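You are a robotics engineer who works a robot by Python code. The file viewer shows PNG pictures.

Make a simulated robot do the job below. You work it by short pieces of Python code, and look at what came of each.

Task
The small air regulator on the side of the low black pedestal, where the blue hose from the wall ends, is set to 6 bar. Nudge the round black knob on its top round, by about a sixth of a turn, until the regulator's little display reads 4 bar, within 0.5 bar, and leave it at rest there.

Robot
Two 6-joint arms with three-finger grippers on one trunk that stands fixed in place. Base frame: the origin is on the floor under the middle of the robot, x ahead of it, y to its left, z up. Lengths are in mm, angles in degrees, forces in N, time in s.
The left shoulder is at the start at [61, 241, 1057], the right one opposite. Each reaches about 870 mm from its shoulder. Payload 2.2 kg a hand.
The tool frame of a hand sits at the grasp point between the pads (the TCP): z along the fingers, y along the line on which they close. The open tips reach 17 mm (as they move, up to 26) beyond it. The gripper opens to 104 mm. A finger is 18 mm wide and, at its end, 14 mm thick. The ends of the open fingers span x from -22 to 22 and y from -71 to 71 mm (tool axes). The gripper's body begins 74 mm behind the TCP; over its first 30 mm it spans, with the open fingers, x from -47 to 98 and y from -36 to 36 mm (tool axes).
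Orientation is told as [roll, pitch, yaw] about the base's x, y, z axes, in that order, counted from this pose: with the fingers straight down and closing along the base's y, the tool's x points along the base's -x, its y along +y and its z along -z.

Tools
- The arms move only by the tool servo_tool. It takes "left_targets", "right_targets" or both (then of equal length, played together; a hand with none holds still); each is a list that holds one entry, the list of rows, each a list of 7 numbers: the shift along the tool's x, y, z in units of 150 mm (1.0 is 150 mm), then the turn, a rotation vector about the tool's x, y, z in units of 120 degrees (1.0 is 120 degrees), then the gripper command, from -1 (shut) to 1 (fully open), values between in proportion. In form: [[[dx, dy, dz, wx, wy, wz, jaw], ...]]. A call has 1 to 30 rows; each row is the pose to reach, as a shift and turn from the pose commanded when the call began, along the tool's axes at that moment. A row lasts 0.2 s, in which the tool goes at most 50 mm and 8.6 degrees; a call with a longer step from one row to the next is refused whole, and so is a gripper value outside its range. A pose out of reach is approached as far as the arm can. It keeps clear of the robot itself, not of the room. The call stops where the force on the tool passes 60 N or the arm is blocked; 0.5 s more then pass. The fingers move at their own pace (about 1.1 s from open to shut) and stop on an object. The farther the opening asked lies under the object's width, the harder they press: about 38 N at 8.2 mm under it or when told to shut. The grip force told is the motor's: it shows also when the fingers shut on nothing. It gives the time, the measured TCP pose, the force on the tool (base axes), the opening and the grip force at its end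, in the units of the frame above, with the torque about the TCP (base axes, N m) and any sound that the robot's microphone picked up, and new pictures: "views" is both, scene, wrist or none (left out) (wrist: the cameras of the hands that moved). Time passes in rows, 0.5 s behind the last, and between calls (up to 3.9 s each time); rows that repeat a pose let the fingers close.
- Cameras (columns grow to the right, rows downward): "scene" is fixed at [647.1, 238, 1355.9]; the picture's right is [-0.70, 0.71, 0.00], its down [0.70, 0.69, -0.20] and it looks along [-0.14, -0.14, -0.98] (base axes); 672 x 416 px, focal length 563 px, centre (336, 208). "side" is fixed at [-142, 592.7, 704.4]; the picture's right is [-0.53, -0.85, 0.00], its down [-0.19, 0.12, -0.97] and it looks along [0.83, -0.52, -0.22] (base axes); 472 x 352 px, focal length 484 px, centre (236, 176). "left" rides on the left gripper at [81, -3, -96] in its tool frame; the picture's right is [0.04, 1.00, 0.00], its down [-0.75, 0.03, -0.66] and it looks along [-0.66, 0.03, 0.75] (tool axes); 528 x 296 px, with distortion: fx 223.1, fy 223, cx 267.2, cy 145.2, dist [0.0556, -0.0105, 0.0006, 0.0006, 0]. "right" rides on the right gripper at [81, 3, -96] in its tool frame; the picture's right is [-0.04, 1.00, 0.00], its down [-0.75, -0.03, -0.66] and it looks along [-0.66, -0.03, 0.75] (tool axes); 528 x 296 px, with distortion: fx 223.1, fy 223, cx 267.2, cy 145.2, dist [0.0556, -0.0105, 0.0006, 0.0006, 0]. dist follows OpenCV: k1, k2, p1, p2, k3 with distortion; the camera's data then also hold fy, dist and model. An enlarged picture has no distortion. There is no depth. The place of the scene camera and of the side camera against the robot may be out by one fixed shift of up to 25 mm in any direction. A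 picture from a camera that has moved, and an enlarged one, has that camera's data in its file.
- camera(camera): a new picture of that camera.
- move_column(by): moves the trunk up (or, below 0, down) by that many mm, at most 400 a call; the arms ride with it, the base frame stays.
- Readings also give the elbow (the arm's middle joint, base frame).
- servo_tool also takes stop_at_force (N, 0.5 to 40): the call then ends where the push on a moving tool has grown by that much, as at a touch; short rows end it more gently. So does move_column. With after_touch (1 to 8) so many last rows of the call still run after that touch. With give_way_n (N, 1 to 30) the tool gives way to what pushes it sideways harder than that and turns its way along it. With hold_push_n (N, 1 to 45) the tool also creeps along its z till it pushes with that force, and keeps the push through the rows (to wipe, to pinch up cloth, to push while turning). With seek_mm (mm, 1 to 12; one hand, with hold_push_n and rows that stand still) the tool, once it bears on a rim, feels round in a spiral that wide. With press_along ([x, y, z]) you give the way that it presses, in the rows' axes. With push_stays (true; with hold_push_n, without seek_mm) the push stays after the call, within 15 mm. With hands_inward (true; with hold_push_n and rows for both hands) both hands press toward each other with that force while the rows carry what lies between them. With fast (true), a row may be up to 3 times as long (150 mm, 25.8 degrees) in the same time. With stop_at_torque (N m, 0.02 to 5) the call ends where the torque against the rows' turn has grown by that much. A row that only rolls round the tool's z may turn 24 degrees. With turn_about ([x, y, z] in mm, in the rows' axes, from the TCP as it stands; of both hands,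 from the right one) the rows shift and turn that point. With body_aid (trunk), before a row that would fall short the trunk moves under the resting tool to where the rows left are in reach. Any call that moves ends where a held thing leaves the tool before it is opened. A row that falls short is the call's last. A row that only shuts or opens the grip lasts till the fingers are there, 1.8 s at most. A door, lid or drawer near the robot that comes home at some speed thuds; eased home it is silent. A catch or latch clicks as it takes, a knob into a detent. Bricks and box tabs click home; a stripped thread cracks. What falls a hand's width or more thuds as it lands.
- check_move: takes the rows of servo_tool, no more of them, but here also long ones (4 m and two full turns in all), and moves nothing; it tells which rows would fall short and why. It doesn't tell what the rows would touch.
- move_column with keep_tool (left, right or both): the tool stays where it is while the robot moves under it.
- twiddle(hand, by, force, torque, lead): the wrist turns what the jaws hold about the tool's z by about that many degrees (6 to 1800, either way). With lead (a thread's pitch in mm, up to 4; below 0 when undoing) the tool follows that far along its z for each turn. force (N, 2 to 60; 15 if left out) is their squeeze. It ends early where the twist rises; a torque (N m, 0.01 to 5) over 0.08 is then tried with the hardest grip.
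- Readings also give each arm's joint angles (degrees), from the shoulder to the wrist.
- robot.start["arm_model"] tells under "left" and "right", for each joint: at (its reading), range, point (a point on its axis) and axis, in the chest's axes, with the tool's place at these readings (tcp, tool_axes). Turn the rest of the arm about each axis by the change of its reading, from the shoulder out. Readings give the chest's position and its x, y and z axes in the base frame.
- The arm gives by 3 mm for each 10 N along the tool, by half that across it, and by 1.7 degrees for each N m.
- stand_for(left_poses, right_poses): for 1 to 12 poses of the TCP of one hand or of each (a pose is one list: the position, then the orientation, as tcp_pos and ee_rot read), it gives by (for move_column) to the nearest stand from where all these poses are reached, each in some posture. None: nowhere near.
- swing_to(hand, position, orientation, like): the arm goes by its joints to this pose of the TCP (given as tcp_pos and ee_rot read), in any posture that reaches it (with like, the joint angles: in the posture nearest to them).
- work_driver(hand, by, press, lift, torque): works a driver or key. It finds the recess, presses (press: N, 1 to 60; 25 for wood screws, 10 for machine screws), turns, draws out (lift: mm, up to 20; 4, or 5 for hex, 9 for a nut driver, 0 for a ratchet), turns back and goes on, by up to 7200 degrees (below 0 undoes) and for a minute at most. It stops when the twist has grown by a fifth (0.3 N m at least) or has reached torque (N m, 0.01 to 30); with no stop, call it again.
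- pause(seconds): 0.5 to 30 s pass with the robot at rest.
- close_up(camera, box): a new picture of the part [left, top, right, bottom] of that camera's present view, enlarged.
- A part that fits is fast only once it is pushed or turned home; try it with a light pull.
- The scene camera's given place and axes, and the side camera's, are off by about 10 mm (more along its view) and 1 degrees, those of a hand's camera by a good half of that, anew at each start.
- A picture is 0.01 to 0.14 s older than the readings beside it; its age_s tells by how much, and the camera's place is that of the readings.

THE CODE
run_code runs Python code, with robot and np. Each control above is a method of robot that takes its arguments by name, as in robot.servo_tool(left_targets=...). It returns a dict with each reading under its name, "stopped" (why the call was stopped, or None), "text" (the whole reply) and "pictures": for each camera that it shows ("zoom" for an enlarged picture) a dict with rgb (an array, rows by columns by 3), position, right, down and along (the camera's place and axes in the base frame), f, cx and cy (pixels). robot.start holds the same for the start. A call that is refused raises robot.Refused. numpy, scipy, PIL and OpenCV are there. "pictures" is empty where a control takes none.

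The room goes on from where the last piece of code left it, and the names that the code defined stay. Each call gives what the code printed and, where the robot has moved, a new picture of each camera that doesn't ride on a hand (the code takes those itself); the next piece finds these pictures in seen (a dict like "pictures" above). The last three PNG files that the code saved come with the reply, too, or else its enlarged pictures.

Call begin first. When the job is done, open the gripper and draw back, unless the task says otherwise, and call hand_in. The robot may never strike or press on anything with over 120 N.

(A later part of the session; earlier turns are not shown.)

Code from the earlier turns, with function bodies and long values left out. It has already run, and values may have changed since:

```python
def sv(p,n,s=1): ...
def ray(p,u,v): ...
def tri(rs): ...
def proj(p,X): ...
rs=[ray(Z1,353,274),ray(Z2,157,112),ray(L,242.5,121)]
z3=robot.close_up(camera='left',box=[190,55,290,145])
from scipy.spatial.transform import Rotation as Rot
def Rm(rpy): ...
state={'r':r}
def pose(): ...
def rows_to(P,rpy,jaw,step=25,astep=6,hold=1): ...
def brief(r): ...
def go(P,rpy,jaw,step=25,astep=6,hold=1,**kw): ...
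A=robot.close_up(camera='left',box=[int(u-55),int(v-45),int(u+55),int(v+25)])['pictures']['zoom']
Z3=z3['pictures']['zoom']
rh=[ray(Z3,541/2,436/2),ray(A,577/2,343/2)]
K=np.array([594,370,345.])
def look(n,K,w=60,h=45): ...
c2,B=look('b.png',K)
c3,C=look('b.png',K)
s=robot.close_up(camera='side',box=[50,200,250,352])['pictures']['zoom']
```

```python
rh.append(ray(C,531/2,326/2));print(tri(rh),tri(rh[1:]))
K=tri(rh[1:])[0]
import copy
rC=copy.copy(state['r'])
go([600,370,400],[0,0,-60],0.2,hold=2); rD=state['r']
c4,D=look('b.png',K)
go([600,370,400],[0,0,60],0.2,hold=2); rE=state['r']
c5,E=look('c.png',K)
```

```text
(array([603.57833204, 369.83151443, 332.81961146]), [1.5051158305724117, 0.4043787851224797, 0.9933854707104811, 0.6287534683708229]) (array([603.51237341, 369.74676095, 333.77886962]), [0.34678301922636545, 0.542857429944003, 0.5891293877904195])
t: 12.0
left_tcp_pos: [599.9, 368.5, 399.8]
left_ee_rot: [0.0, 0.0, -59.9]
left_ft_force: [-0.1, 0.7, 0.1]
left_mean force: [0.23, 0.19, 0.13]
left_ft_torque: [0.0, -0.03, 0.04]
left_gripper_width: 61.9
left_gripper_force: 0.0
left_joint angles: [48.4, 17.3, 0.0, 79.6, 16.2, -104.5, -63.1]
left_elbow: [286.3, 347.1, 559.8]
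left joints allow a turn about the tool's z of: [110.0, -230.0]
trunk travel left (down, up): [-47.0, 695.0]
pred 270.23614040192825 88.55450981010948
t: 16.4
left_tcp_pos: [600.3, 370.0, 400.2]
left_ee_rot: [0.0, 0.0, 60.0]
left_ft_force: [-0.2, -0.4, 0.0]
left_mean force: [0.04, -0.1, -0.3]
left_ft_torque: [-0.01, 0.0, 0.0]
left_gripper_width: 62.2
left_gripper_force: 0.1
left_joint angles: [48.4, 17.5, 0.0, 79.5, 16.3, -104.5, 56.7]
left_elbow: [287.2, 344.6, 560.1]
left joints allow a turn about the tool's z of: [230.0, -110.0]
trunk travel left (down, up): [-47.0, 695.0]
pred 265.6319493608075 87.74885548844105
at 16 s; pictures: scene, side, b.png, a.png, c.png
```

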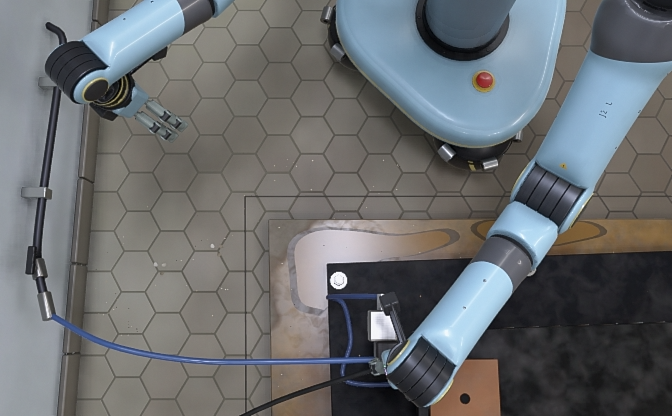

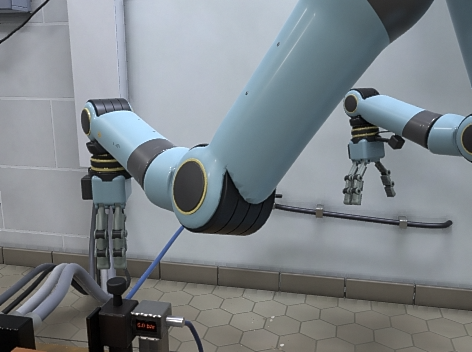

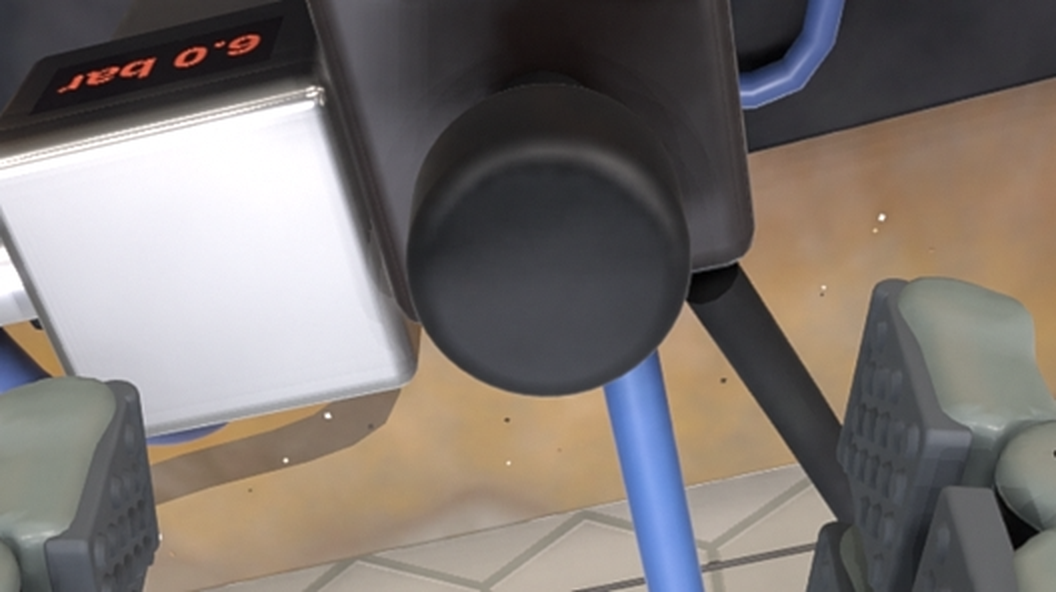

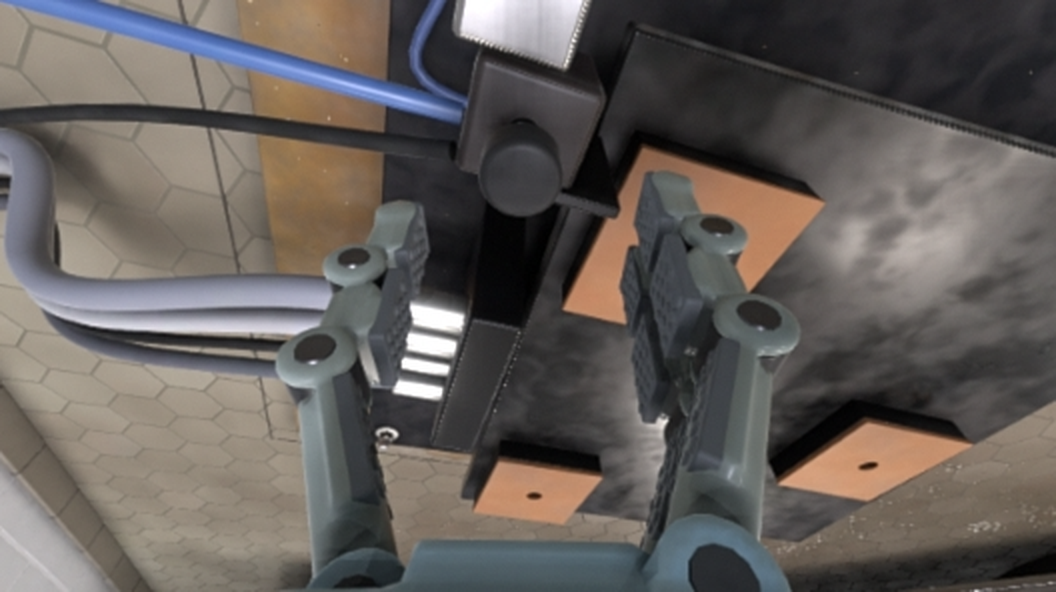

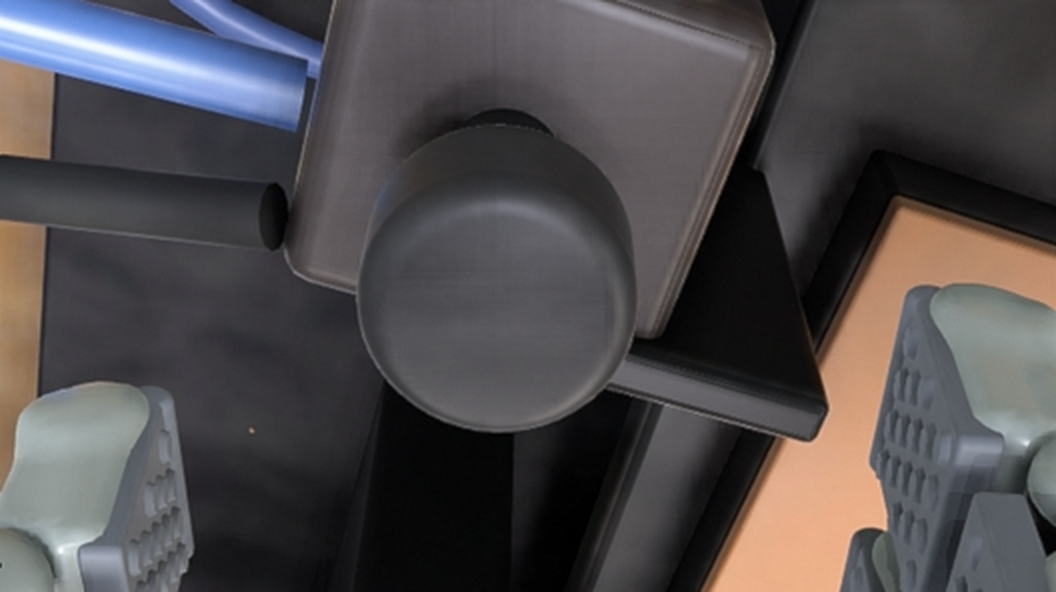

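```python
from scipy.optimize import least_squares
obs=[(Z3,541/2,436/2,[0,0,.1]),(A,577/2,343/2,[-.3,-.5,0]),(B,527/2,308/2,[.1,.4,0]),(C,531/2,326/2,rC['left_ee_rot']),(D,548/2,274/2,rD['left_ee_rot']),(E,497/2,311/2,rE['left_ee_rot'])]
print(tri([ray(p,u,v) for p,u,v,_ in obs[2:]]))
def res(x):
    out=[]
    for p,u,v,rpy in obs:
        R=Rm(rpy);o,d=ray(p,u,v)
        o=o+R@x[3:6];d=R@Rot.from_rotvec(x[6:9],degrees=True).as_matrix()@R.T@d
        dist=np.linalg.norm(x[:3]-o)
        out+=list(np.cross(x[:3]-o,d)/(0.3+dist*0.002))
    return np.r_[out,x[3:6]/4,x[6:9]/0.5]
f=least_squares(res,np.r_[K,np.zeros(6)]);print(f.x.round(2),f.cost,np.sqrt(np.diag(np.linalg.inv(f.jac.T@f.jac))).round(2))
K2=f.x[:3]
print('dia',282/2/D['f']*((K2-D['position'])@D['along']))
```

```text
(array([607.1184722 , 370.49413489, 328.65598314]), [1.2358022894904985, 0.842548012684992, 1.978472333855157, 2.2940787925135226])
[ 6.0693e+02  3.7253e+02  3.3345e+02 -1.4200e+00  2.3700e+00  6.0000e-02
  5.0000e-02 -3.0000e-01 -1.8000e-01] 1.6579033978131854 [0.56 0.57 5.61 1.67 0.95 4.   0.34 0.25 0.37]
dia 33.582475890831695
at 16 s; pictures: none, as the robot has not moved
```

```python
K=K2
go([K[0],K[1],390],[0,0,-40],0.2,hold=2)
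go([K[0],K[1],352],[0,0,-40],0.2,step=8,hold=2,stop_at_force=5)
c6,F=look('b.png',K,80,55)
s=robot.close_up(camera='side',box=[60,230,200,352])['pictures']['zoom'];sv(s,'c.png',2)
```

```text
t: 20.5
left_tcp_pos: [607.9, 374.1, 390.6]
left_ee_rot: [0.1, -0.1, -40.3]
left_ft_force: [-0.1, 0.6, 0.2]
left_mean force: [0.21, 0.22, -0.26]
left_ft_torque: [0.0, -0.04, 0.05]
left_gripper_width: 62.0
left_gripper_force: 0.0
left_joint angles: [49.4, 17.1, 0.0, 76.2, 15.7, -102.1, -44.4]
left_elbow: [292.4, 342.3, 564.3]
left joints allow a turn about the tool's z of: [120.0, -210.0]
trunk travel left (down, up): [-47.0, 695.0]
t: 22.6
left_tcp_pos: [607.3, 371.0, 352.7]
left_ee_rot: [0.0, 0.1, -39.7]
left_ft_force: [0.0, 0.9, -1.5]
left_mean force: [0.02, 0.11, -0.44]
left_ft_torque: [0.0, 0.01, 0.02]
left_gripper_width: 62.0
left_gripper_force: 0.0
left_joint angles: [48.8, 15.7, 0.0, 70.5, 14.3, -96.1, -44.9]
left_elbow: [290.0, 335.0, 562.0]
left joints allow a turn about the tool's z of: [120.0, -210.0]
trunk travel left (down, up): [-47.0, 695.0]
pred 269.34094661510443 119.84457611807642
at 23 s; pictures: scene, side, a.png, b.png, c.png
```

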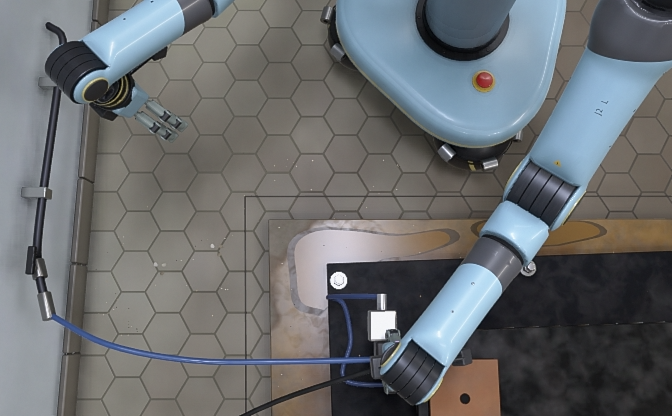

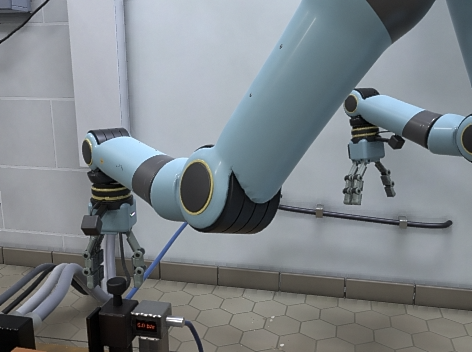

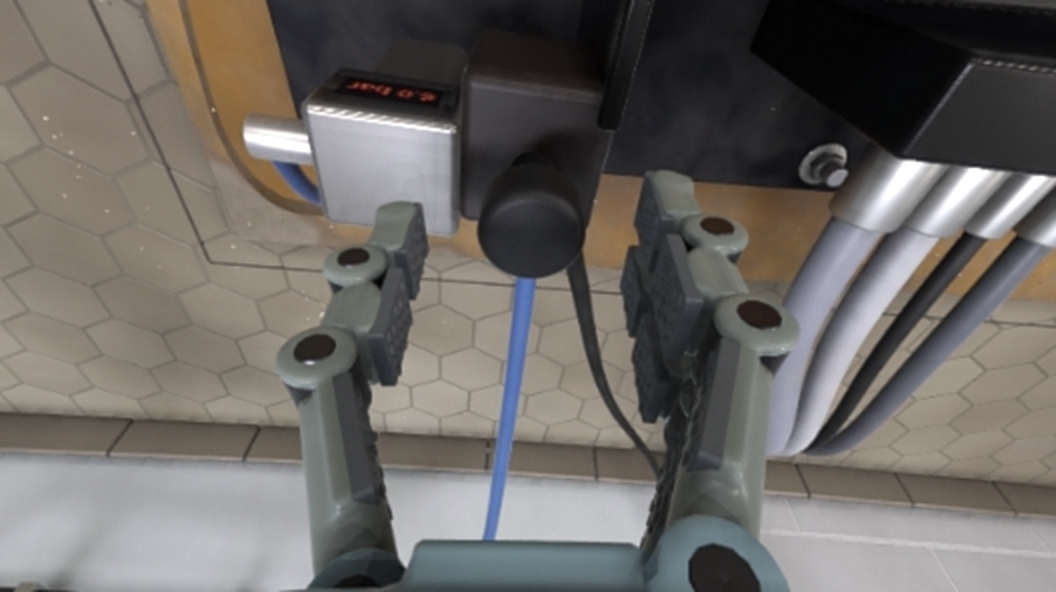

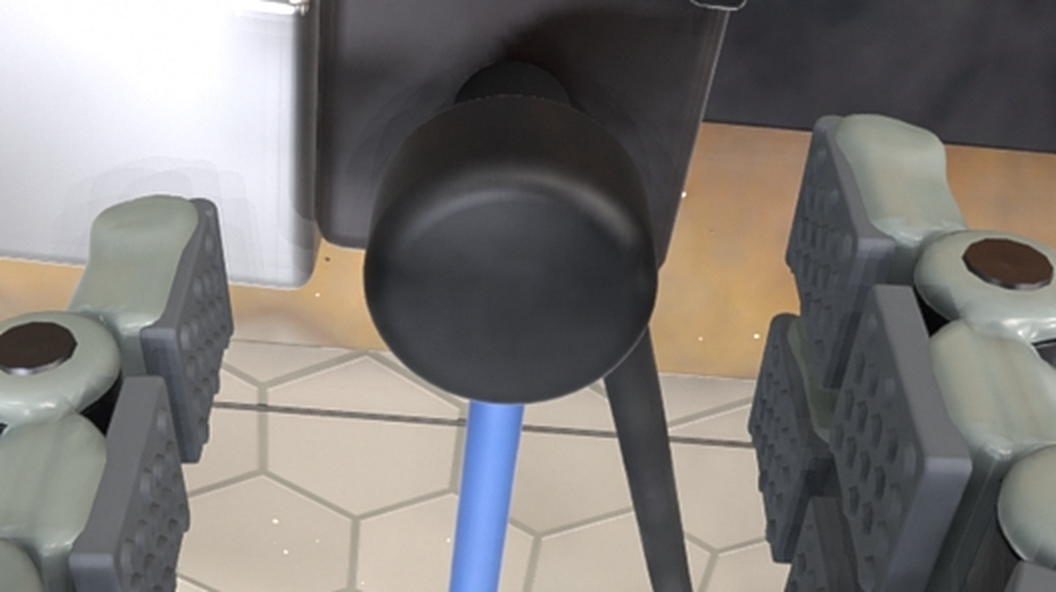

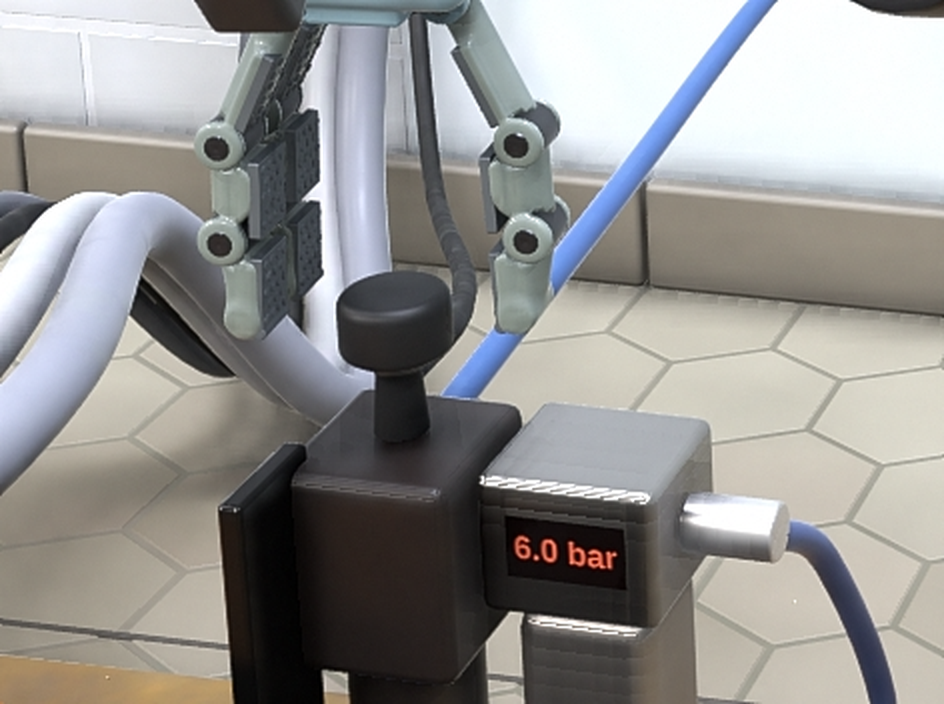

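```python
obs.append((F,511/2,290/2,state['r']['left_ee_rot']))
f=least_squares(res,f.x);print(f.x.round(2),f.cost)
K=f.x[:3]
go([K[0],K[1],340],[0,0,-40],-0.15,step=4,hold=3,stop_at_force=5)
c7,G=look('b.png',K,80,55)
def side(n='c.png'):
    s=robot.close_up(camera='side',box=[70,250,190,345])['pictures']['zoom'];sv(s,n,2)
side()
```

```text
[ 6.0694e+02  3.7234e+02  3.3535e+02 -1.8200e+00  2.1900e+00  7.0000e-02
  1.0000e-02 -4.4000e-01 -1.0000e-01] 2.1474812399646526
t: 24.2
left_tcp_pos: [605.4, 373.0, 339.5]
left_ee_rot: [0.0, 0.0, -40.2]
left_ft_force: [0.2, -0.3, 0.1]
left_mean force: [0.08, -0.38, -0.07]
left_ft_torque: [-0.01, -0.02, -0.03]
left_gripper_width: 44.1
left_gripper_force: 0.0
left_joint angles: [48.7, 15.6, 0.0, 68.2, 14.2, -93.8, -46.0]
left_elbow: [288.9, 332.9, 561.3]
left joints allow a turn about the tool's z of: [120.0, -210.0]
trunk travel left (down, up): [-47.0, 695.0]
pred 266.69032981255924 139.66827727614552
at 24 s; pictures: scene, side, a.png, b.png, c.png
```

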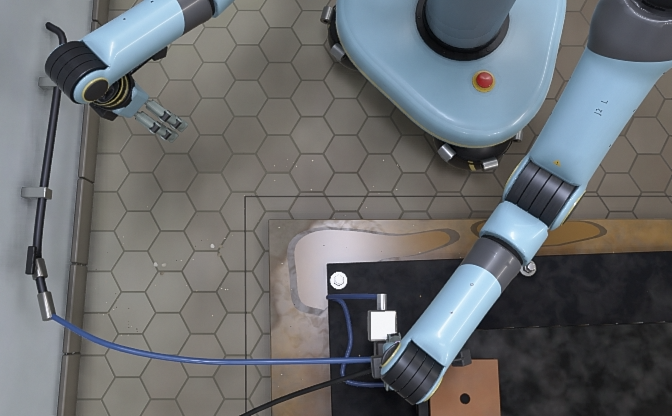

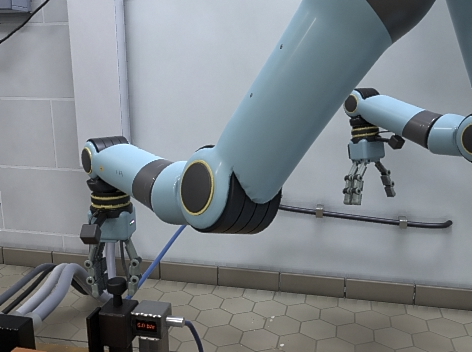

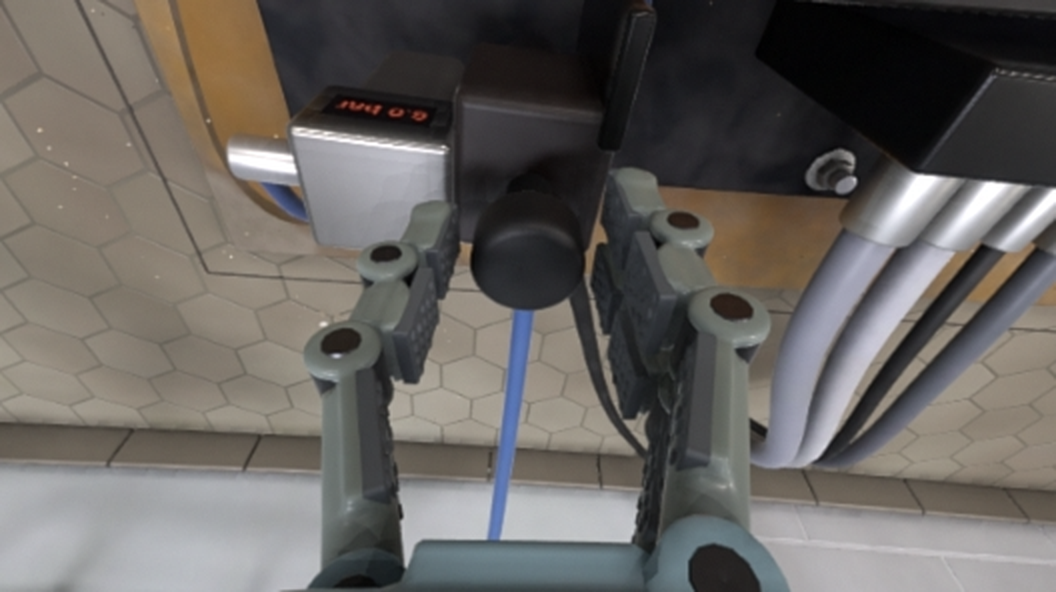

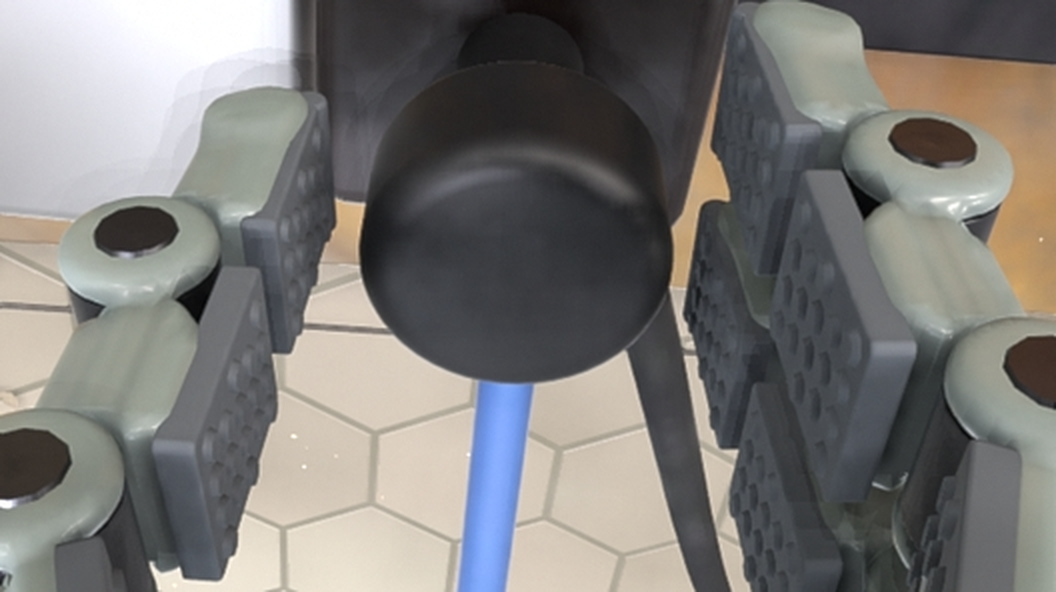

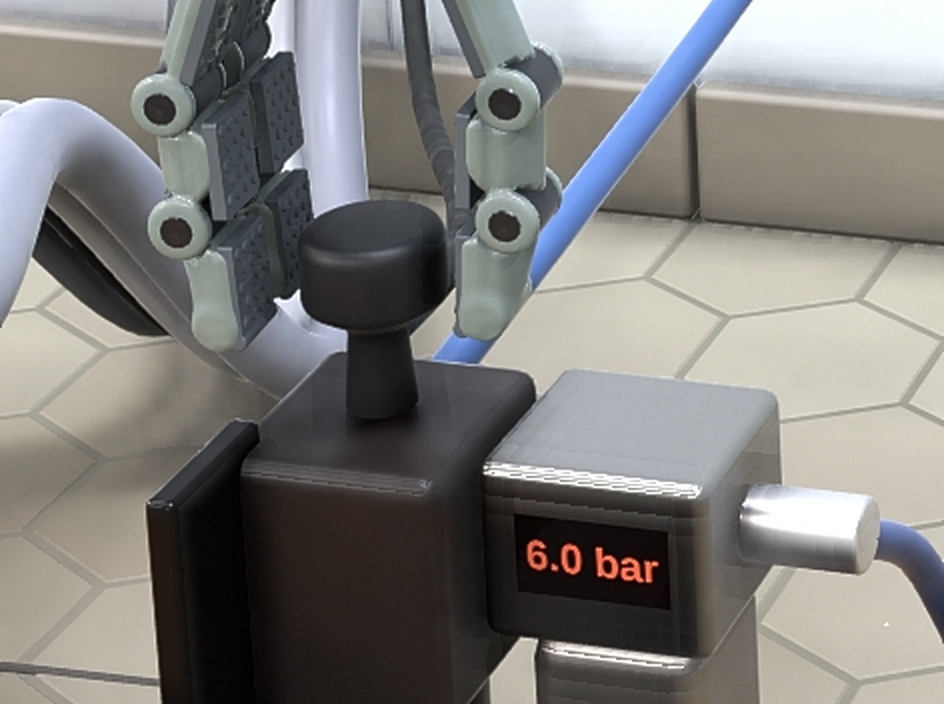

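```python
def rel(d=(0,0,0),yaw=0,jaw=-0.46,n=1,hold=2,**kw):
    p,R=pose();dd=R.T@np.array(d,float)
    rows=[[*(dd*i/n/150),0,0,-yaw*i/n/120,jaw] for i in range(1,n+1)];rows+=[rows[-1]]*hold
    r=robot.servo_tool(left_targets=[[[float(x) for x in q] for q in rows]],**kw);state['r']=r;brief(r);return r
rel((1.2,-0.8,-0.5),jaw=-0.15)
rel(jaw=-0.46,hold=4)
c8,H=look('b.png',K,80,55);side()
```

```text
t: 24.9
left_tcp_pos: [608.2, 372.4, 338.5]
left_ee_rot: [-0.1, 0.1, -40.2]
left_ft_force: [0.1, 0.6, -0.1]
left_mean force: [-0.18, 0.07, 0.23]
left_ft_torque: [0.0, 0.0, 0.04]
left_gripper_width: 44.1
left_gripper_force: 0.1
left_joint angles: [49.0, 15.4, 0.0, 67.8, 14.0, -93.7, -46.0]
left_elbow: [292.4, 333.2, 559.1]
left joints allow a turn about the tool's z of: [120.0, -210.0]
trunk travel left (down, up): [-47.0, 695.0]
t: 27.3
left_tcp_pos: [608.2, 372.0, 338.9]
left_ee_rot: [-0.2, 0.0, -40.2]
left_ft_force: [-0.3, 0.3, -2.1]
left_mean force: [-0.87, -0.5, -0.17]
left_ft_torque: [0.1, -0.02, 0.02]
left_gripper_width: 33.2
left_gripper_force: 21.6
left_joint angles: [49.1, 15.4, 0.0, 67.8, 14.0, -93.9, -46.0]
left_elbow: [292.8, 332.6, 559.9]
left joints allow a turn about the tool's z of: [120.0, -210.0]
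trunk travel left (down, up): [-47.0, 695.0]
pred 268.98014494745473 136.75390878977746
at 27 s; pictures: scene, side, a.png, b.png, c.png
```

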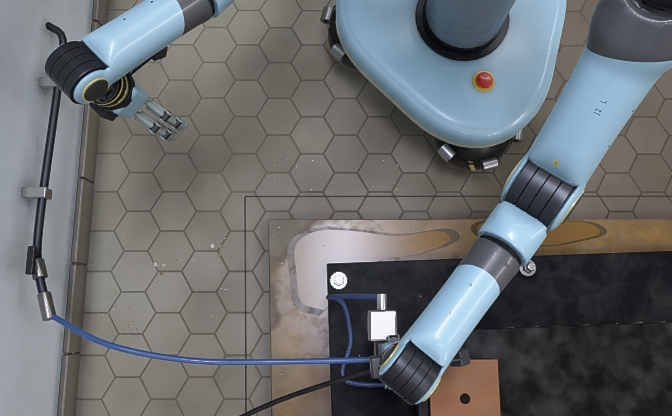

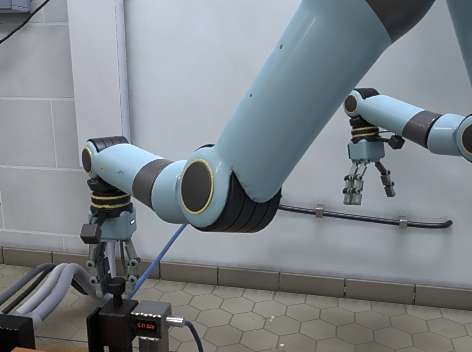

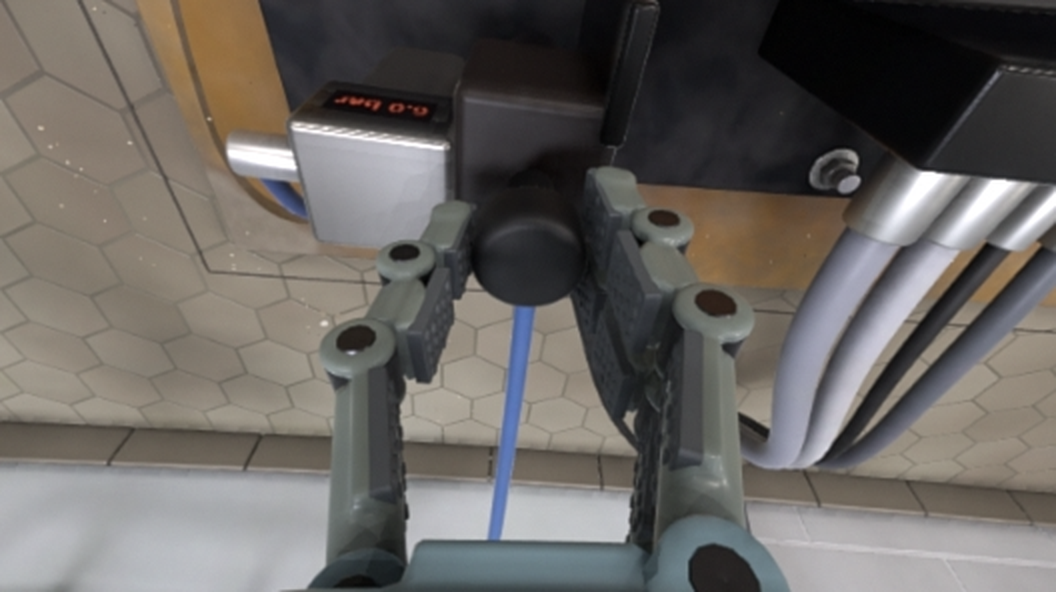

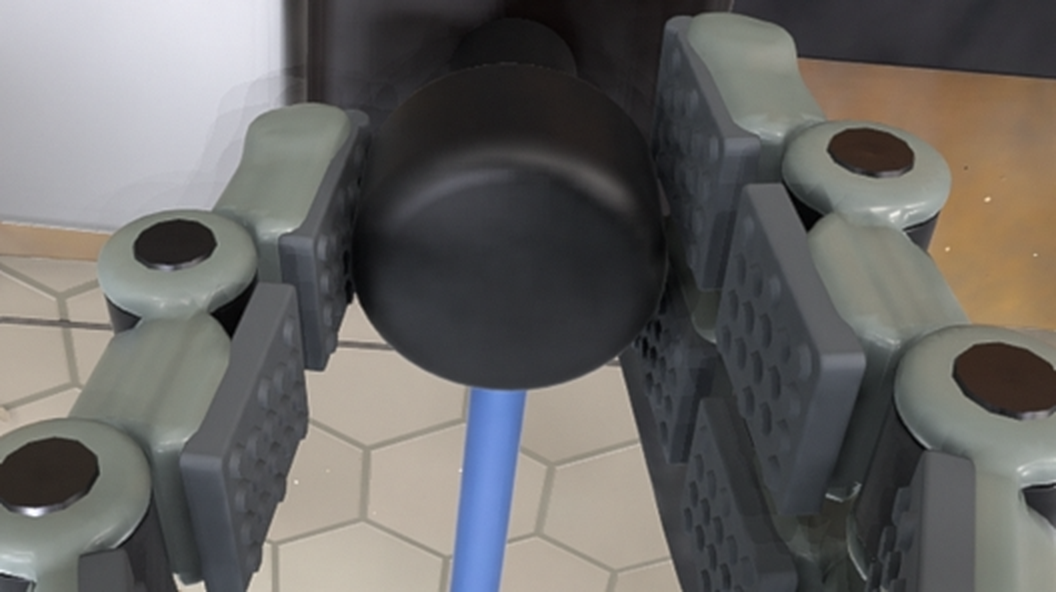

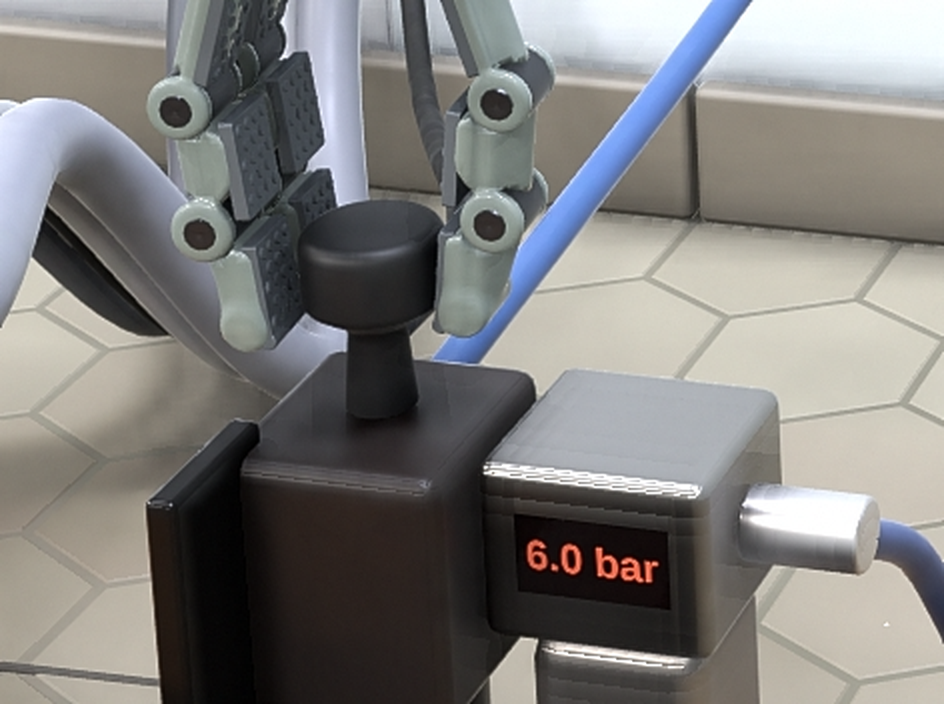

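```python
rel(yaw=12,n=6,hold=2,stop_at_torque=0.4)
c=robot.camera(camera='left')['pictures']['left'];sv(c,'a.png',2);side()
```

```text
t: 29.0
left_tcp_pos: [608.4, 372.3, 338.8]
left_ee_rot: [-0.1, 0.2, -28.4]
left_ft_force: [0.7, 1.6, 0.5]
left_mean force: [-0.73, 0.07, -0.23]
left_ft_torque: [-0.14, 0.13, -0.03]
left_gripper_width: 33.2
left_gripper_force: 21.4
left_joint angles: [49.1, 15.4, 0.0, 67.7, 13.9, -93.8, -34.1]
left_elbow: [292.8, 332.6, 559.9]
left joints allow a turn about the tool's z of: [130.0, -200.0]
trunk travel left (down, up): [-47.0, 695.0]
at 29 s; pictures: scene, side, a.png, c.png
```

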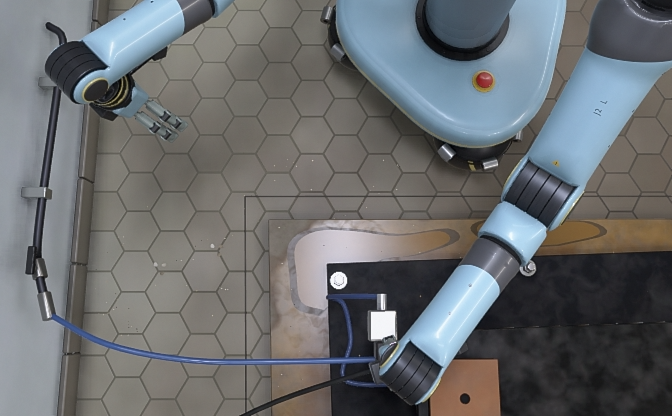

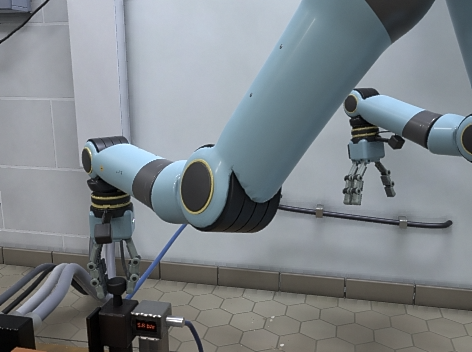

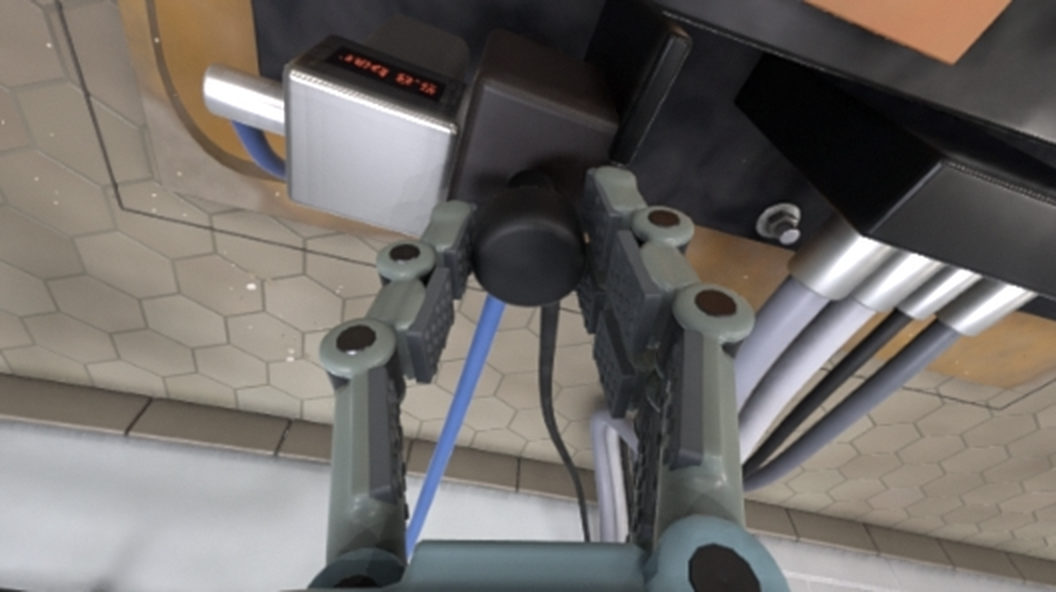

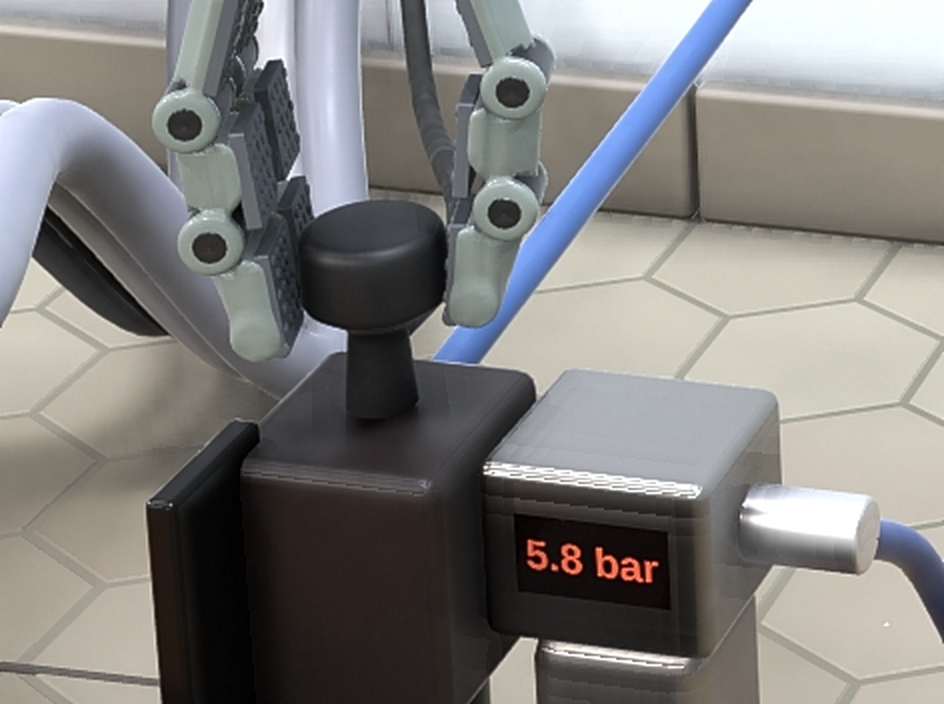

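```python
def disp(n):
    s=robot.close_up(camera='side',box=[85,270,185,345])['pictures']['zoom'];sv(s,n)
robot.pause(seconds=2);disp('a.png')
rel(yaw=30,n=12,hold=2,stop_at_torque=0.4)
disp('b.png')
robot.pause(seconds=3);disp('c.png')
```

```text
t: 33.9
left_tcp_pos: [607.7, 372.5, 339.1]
left_ee_rot: [-0.1, 0.1, 1.7]
left_ft_force: [2.3, 4.5, -0.1]
left_mean force: [1.7, 3.24, -0.01]
left_ft_torque: [-0.12, -0.04, -0.08]
left_gripper_width: 33.2
left_gripper_force: 21.8
left_joint angles: [49.0, 15.5, 0.0, 67.8, 13.9, -93.7, -4.1]
left_elbow: [292.3, 333.8, 562.1]
left joints allow a turn about the tool's z of: [160.0, -170.0]
trunk travel left (down, up): [-47.0, 695.0]
at 37 s; pictures: scene, side, a.png, b.png, c.png
```

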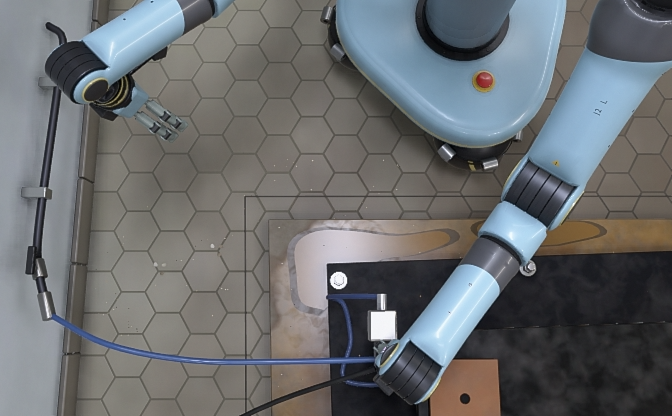

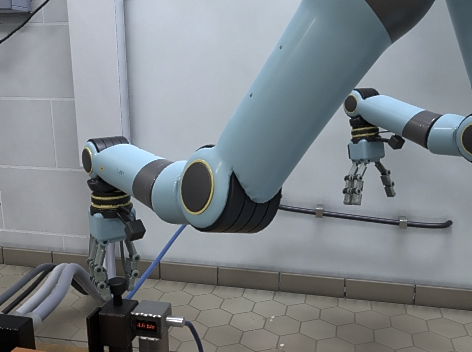

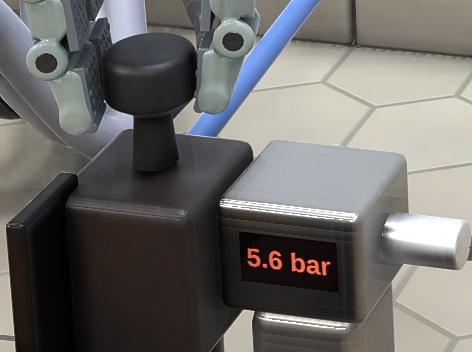

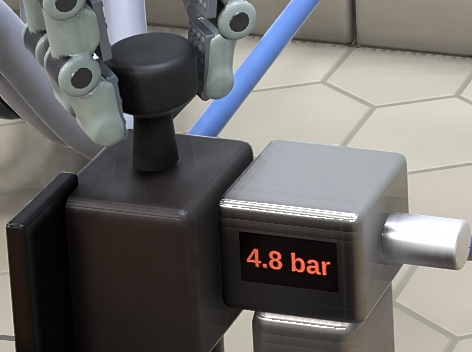

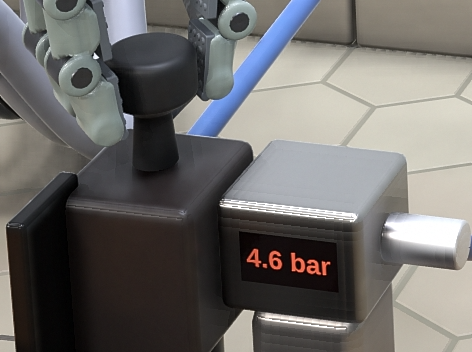

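```python
robot.pause(seconds=3);disp('a.png')
rel(d=(0.2,0.4,0),yaw=18,n=9,hold=2,stop_at_torque=0.4)
robot.pause(seconds=4);disp('b.png')
r=robot.pause(seconds=4);brief(r);disp('c.png')
```

```text
t: 42.2
left_tcp_pos: [607.6, 373.0, 338.9]
left_ee_rot: [0.2, -0.1, 19.8]
left_ft_force: [2.5, 1.7, 0.4]
left_mean force: [2.2, 2.95, -0.19]
left_ft_torque: [0.38, 0.11, 0.01]
left_gripper_width: 33.2
left_gripper_force: 21.7
left_joint angles: [48.9, 15.5, 0.0, 67.9, 13.8, -93.6, 14.0]
left_elbow: [288.7, 330.5, 559.8]
left joints allow a turn about the tool's z of: [180.0, -150.0]
trunk travel left (down, up): [-47.0, 695.0]
t: 50.2
left_tcp_pos: [607.6, 372.9, 338.7]
left_ee_rot: [0.2, 0.0, 19.9]
left_ft_force: [2.1, 1.6, 0.5]
left_mean force: [2.33, 3.07, -0.24]
left_ft_torque: [-0.04, -0.03, 0.01]
left_gripper_width: 33.2
left_gripper_force: 21.2
left_joint angles: [49.0, 15.5, 0.0, 67.8, 13.8, -93.6, 14.1]
left_elbow: [288.7, 330.5, 559.8]
trunk travel left (down, up): [-47.0, 695.0]
at 50 s; pictures: scene, side, a.png, b.png, c.png
```

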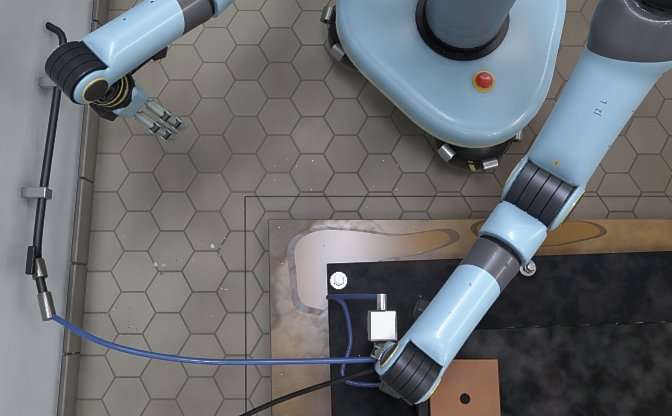

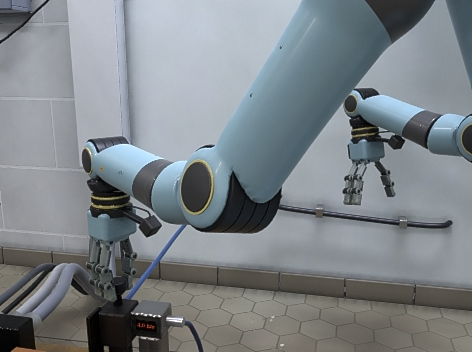

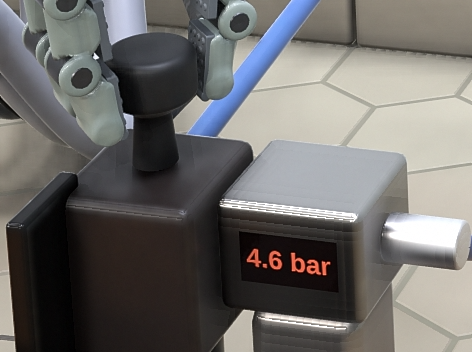

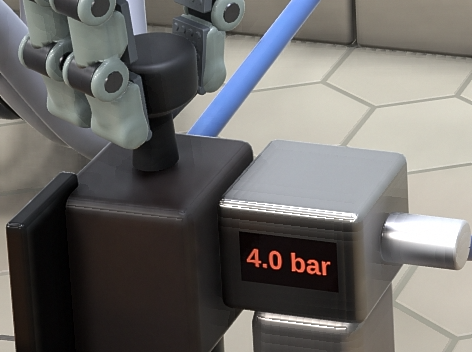

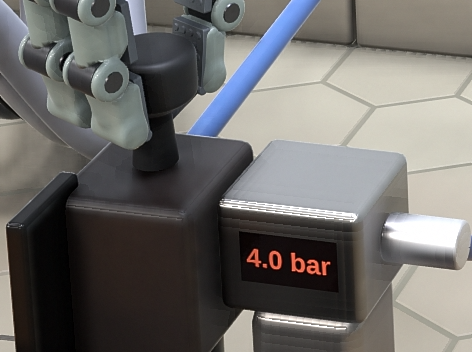

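```python
rel(jaw=0.25,hold=3)
rel(d=(0,0,65),jaw=0.25,n=6,hold=1,stop_at_force=8)
go([530,380,450],[0,0,0],1,hold=3)
r=robot.pause(seconds=10);brief(r)
s=robot.close_up(camera='side',box=[60,240,210,352])['pictures']['zoom'];sv(s,'c.png',2)
c=robot.camera(camera='left')['pictures']['left'];sv(c,'a.png',2)
```

```text
t: 51.6
left_tcp_pos: [606.3, 372.5, 339.5]
left_ee_rot: [-0.2, -0.2, 19.8]
left_ft_force: [0.8, 0.7, -0.5]
left_mean force: [0.48, 0.63, -0.85]
left_ft_torque: [-0.01, -0.02, 0.0]
left_gripper_width: 64.2
left_gripper_force: 0.1
left_joint angles: [48.8, 15.6, 0.0, 68.2, 14.3, -93.6, 14.1]
left_elbow: [291.3, 335.1, 558.9]
left joints allow a turn about the tool's z of: [180.0, -150.0]
trunk travel left (down, up): [-47.0, 695.0]
t: 54.6
left_tcp_pos: [607.8, 373.0, 406.7]
left_ee_rot: [-0.2, -0.3, 19.8]
left_ft_force: [-0.2, 0.0, -0.6]
left_ft_torque: [0.0, -0.01, -0.01]
left_gripper_width: 64.2
left_gripper_force: 0.1
left_joint angles: [49.7, 17.5, 0.0, 78.4, 16.4, -104.4, 16.3]
left_elbow: [295.3, 345.7, 566.4]
left joints allow a turn about the tool's z of: [180.0, -150.0]
trunk travel left (down, up): [-47.0, 695.0]
t: 56.1
left_tcp_pos: [529.9, 379.1, 448.1]
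left_ee_rot: [-0.2, 0.3, 0.2]
left_ft_force: [0.4, 0.2, 0.7]
left_mean force: [-0.65, -0.34, 0.02]
left_ft_torque: [-0.03, -0.05, 0.0]
left_gripper_width: 104.1
left_gripper_force: 0.0
left_joint angles: [38.3, 26.1, 0.0, 100.6, 28.0, -114.2, 5.5]
left_elbow: [231.2, 395.6, 558.6]
left joints allow a turn about the tool's z of: [170.0, -160.0]
trunk travel left (down, up): [-47.0, 695.0]
t: 66.1
left_tcp_pos: [529.9, 379.2, 448.0]
left_ee_rot: [-0.2, 0.3, 0.2]
left_ft_force: [-0.7, 0.4, 0.3]
left_mean force: [0.0, -0.05, 0.07]
left_ft_torque: [-0.02, -0.03, -0.01]
left_gripper_width: 104.1
left_gripper_force: 0.2
left_joint angles: [38.4, 26.1, 0.0, 100.6, 28.0, -114.2, 5.5]
left_elbow: [231.2, 395.6, 558.6]
trunk travel left (down, up): [-47.0, 695.0]
at 66 s; pictures: scene, side, c.png, a.png
```

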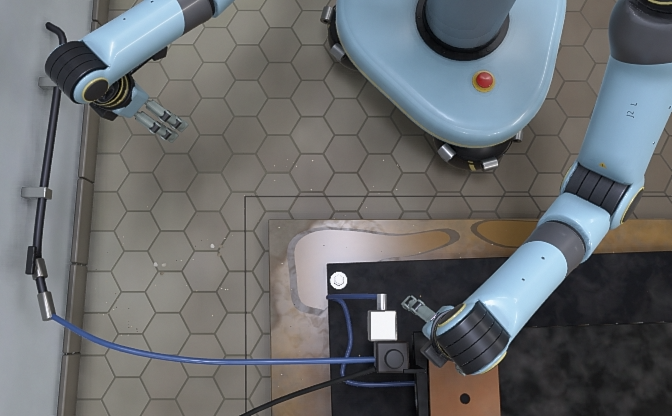

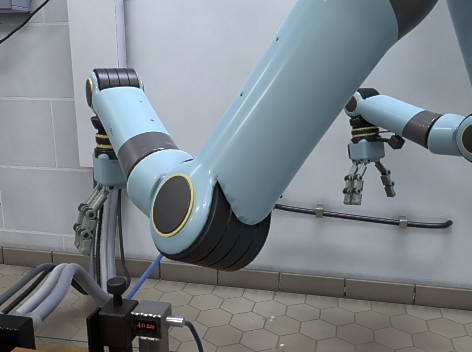

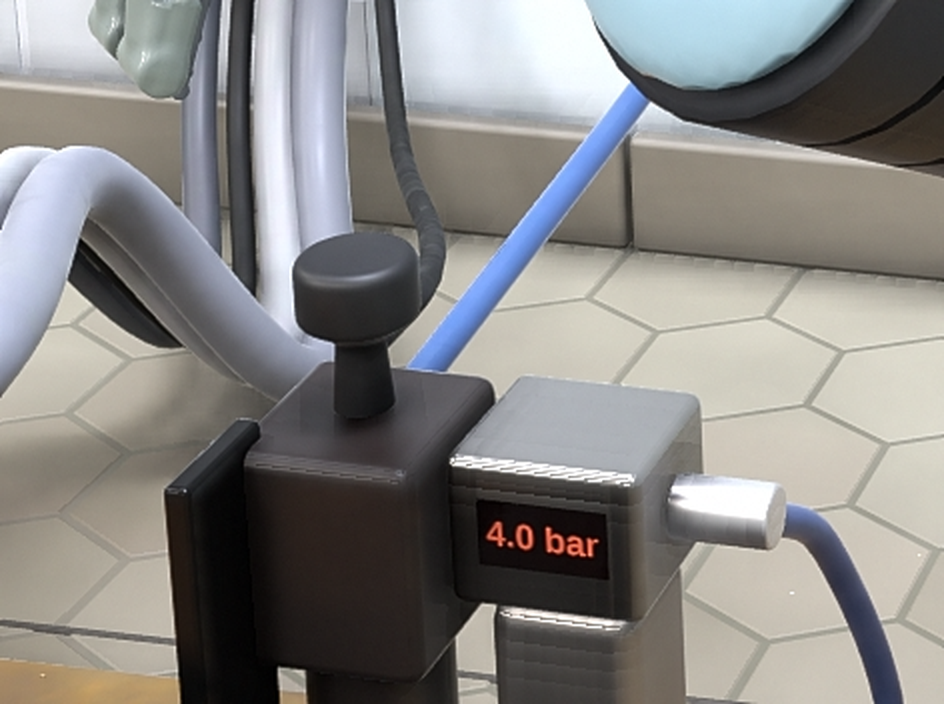

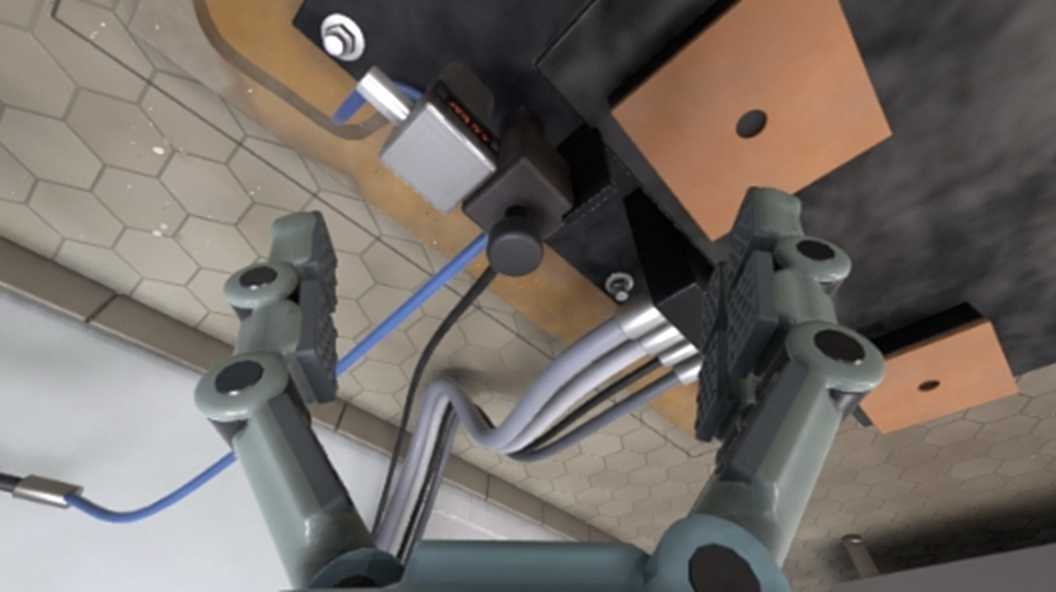

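Request:
hand_in()

```text
Handed in.
```

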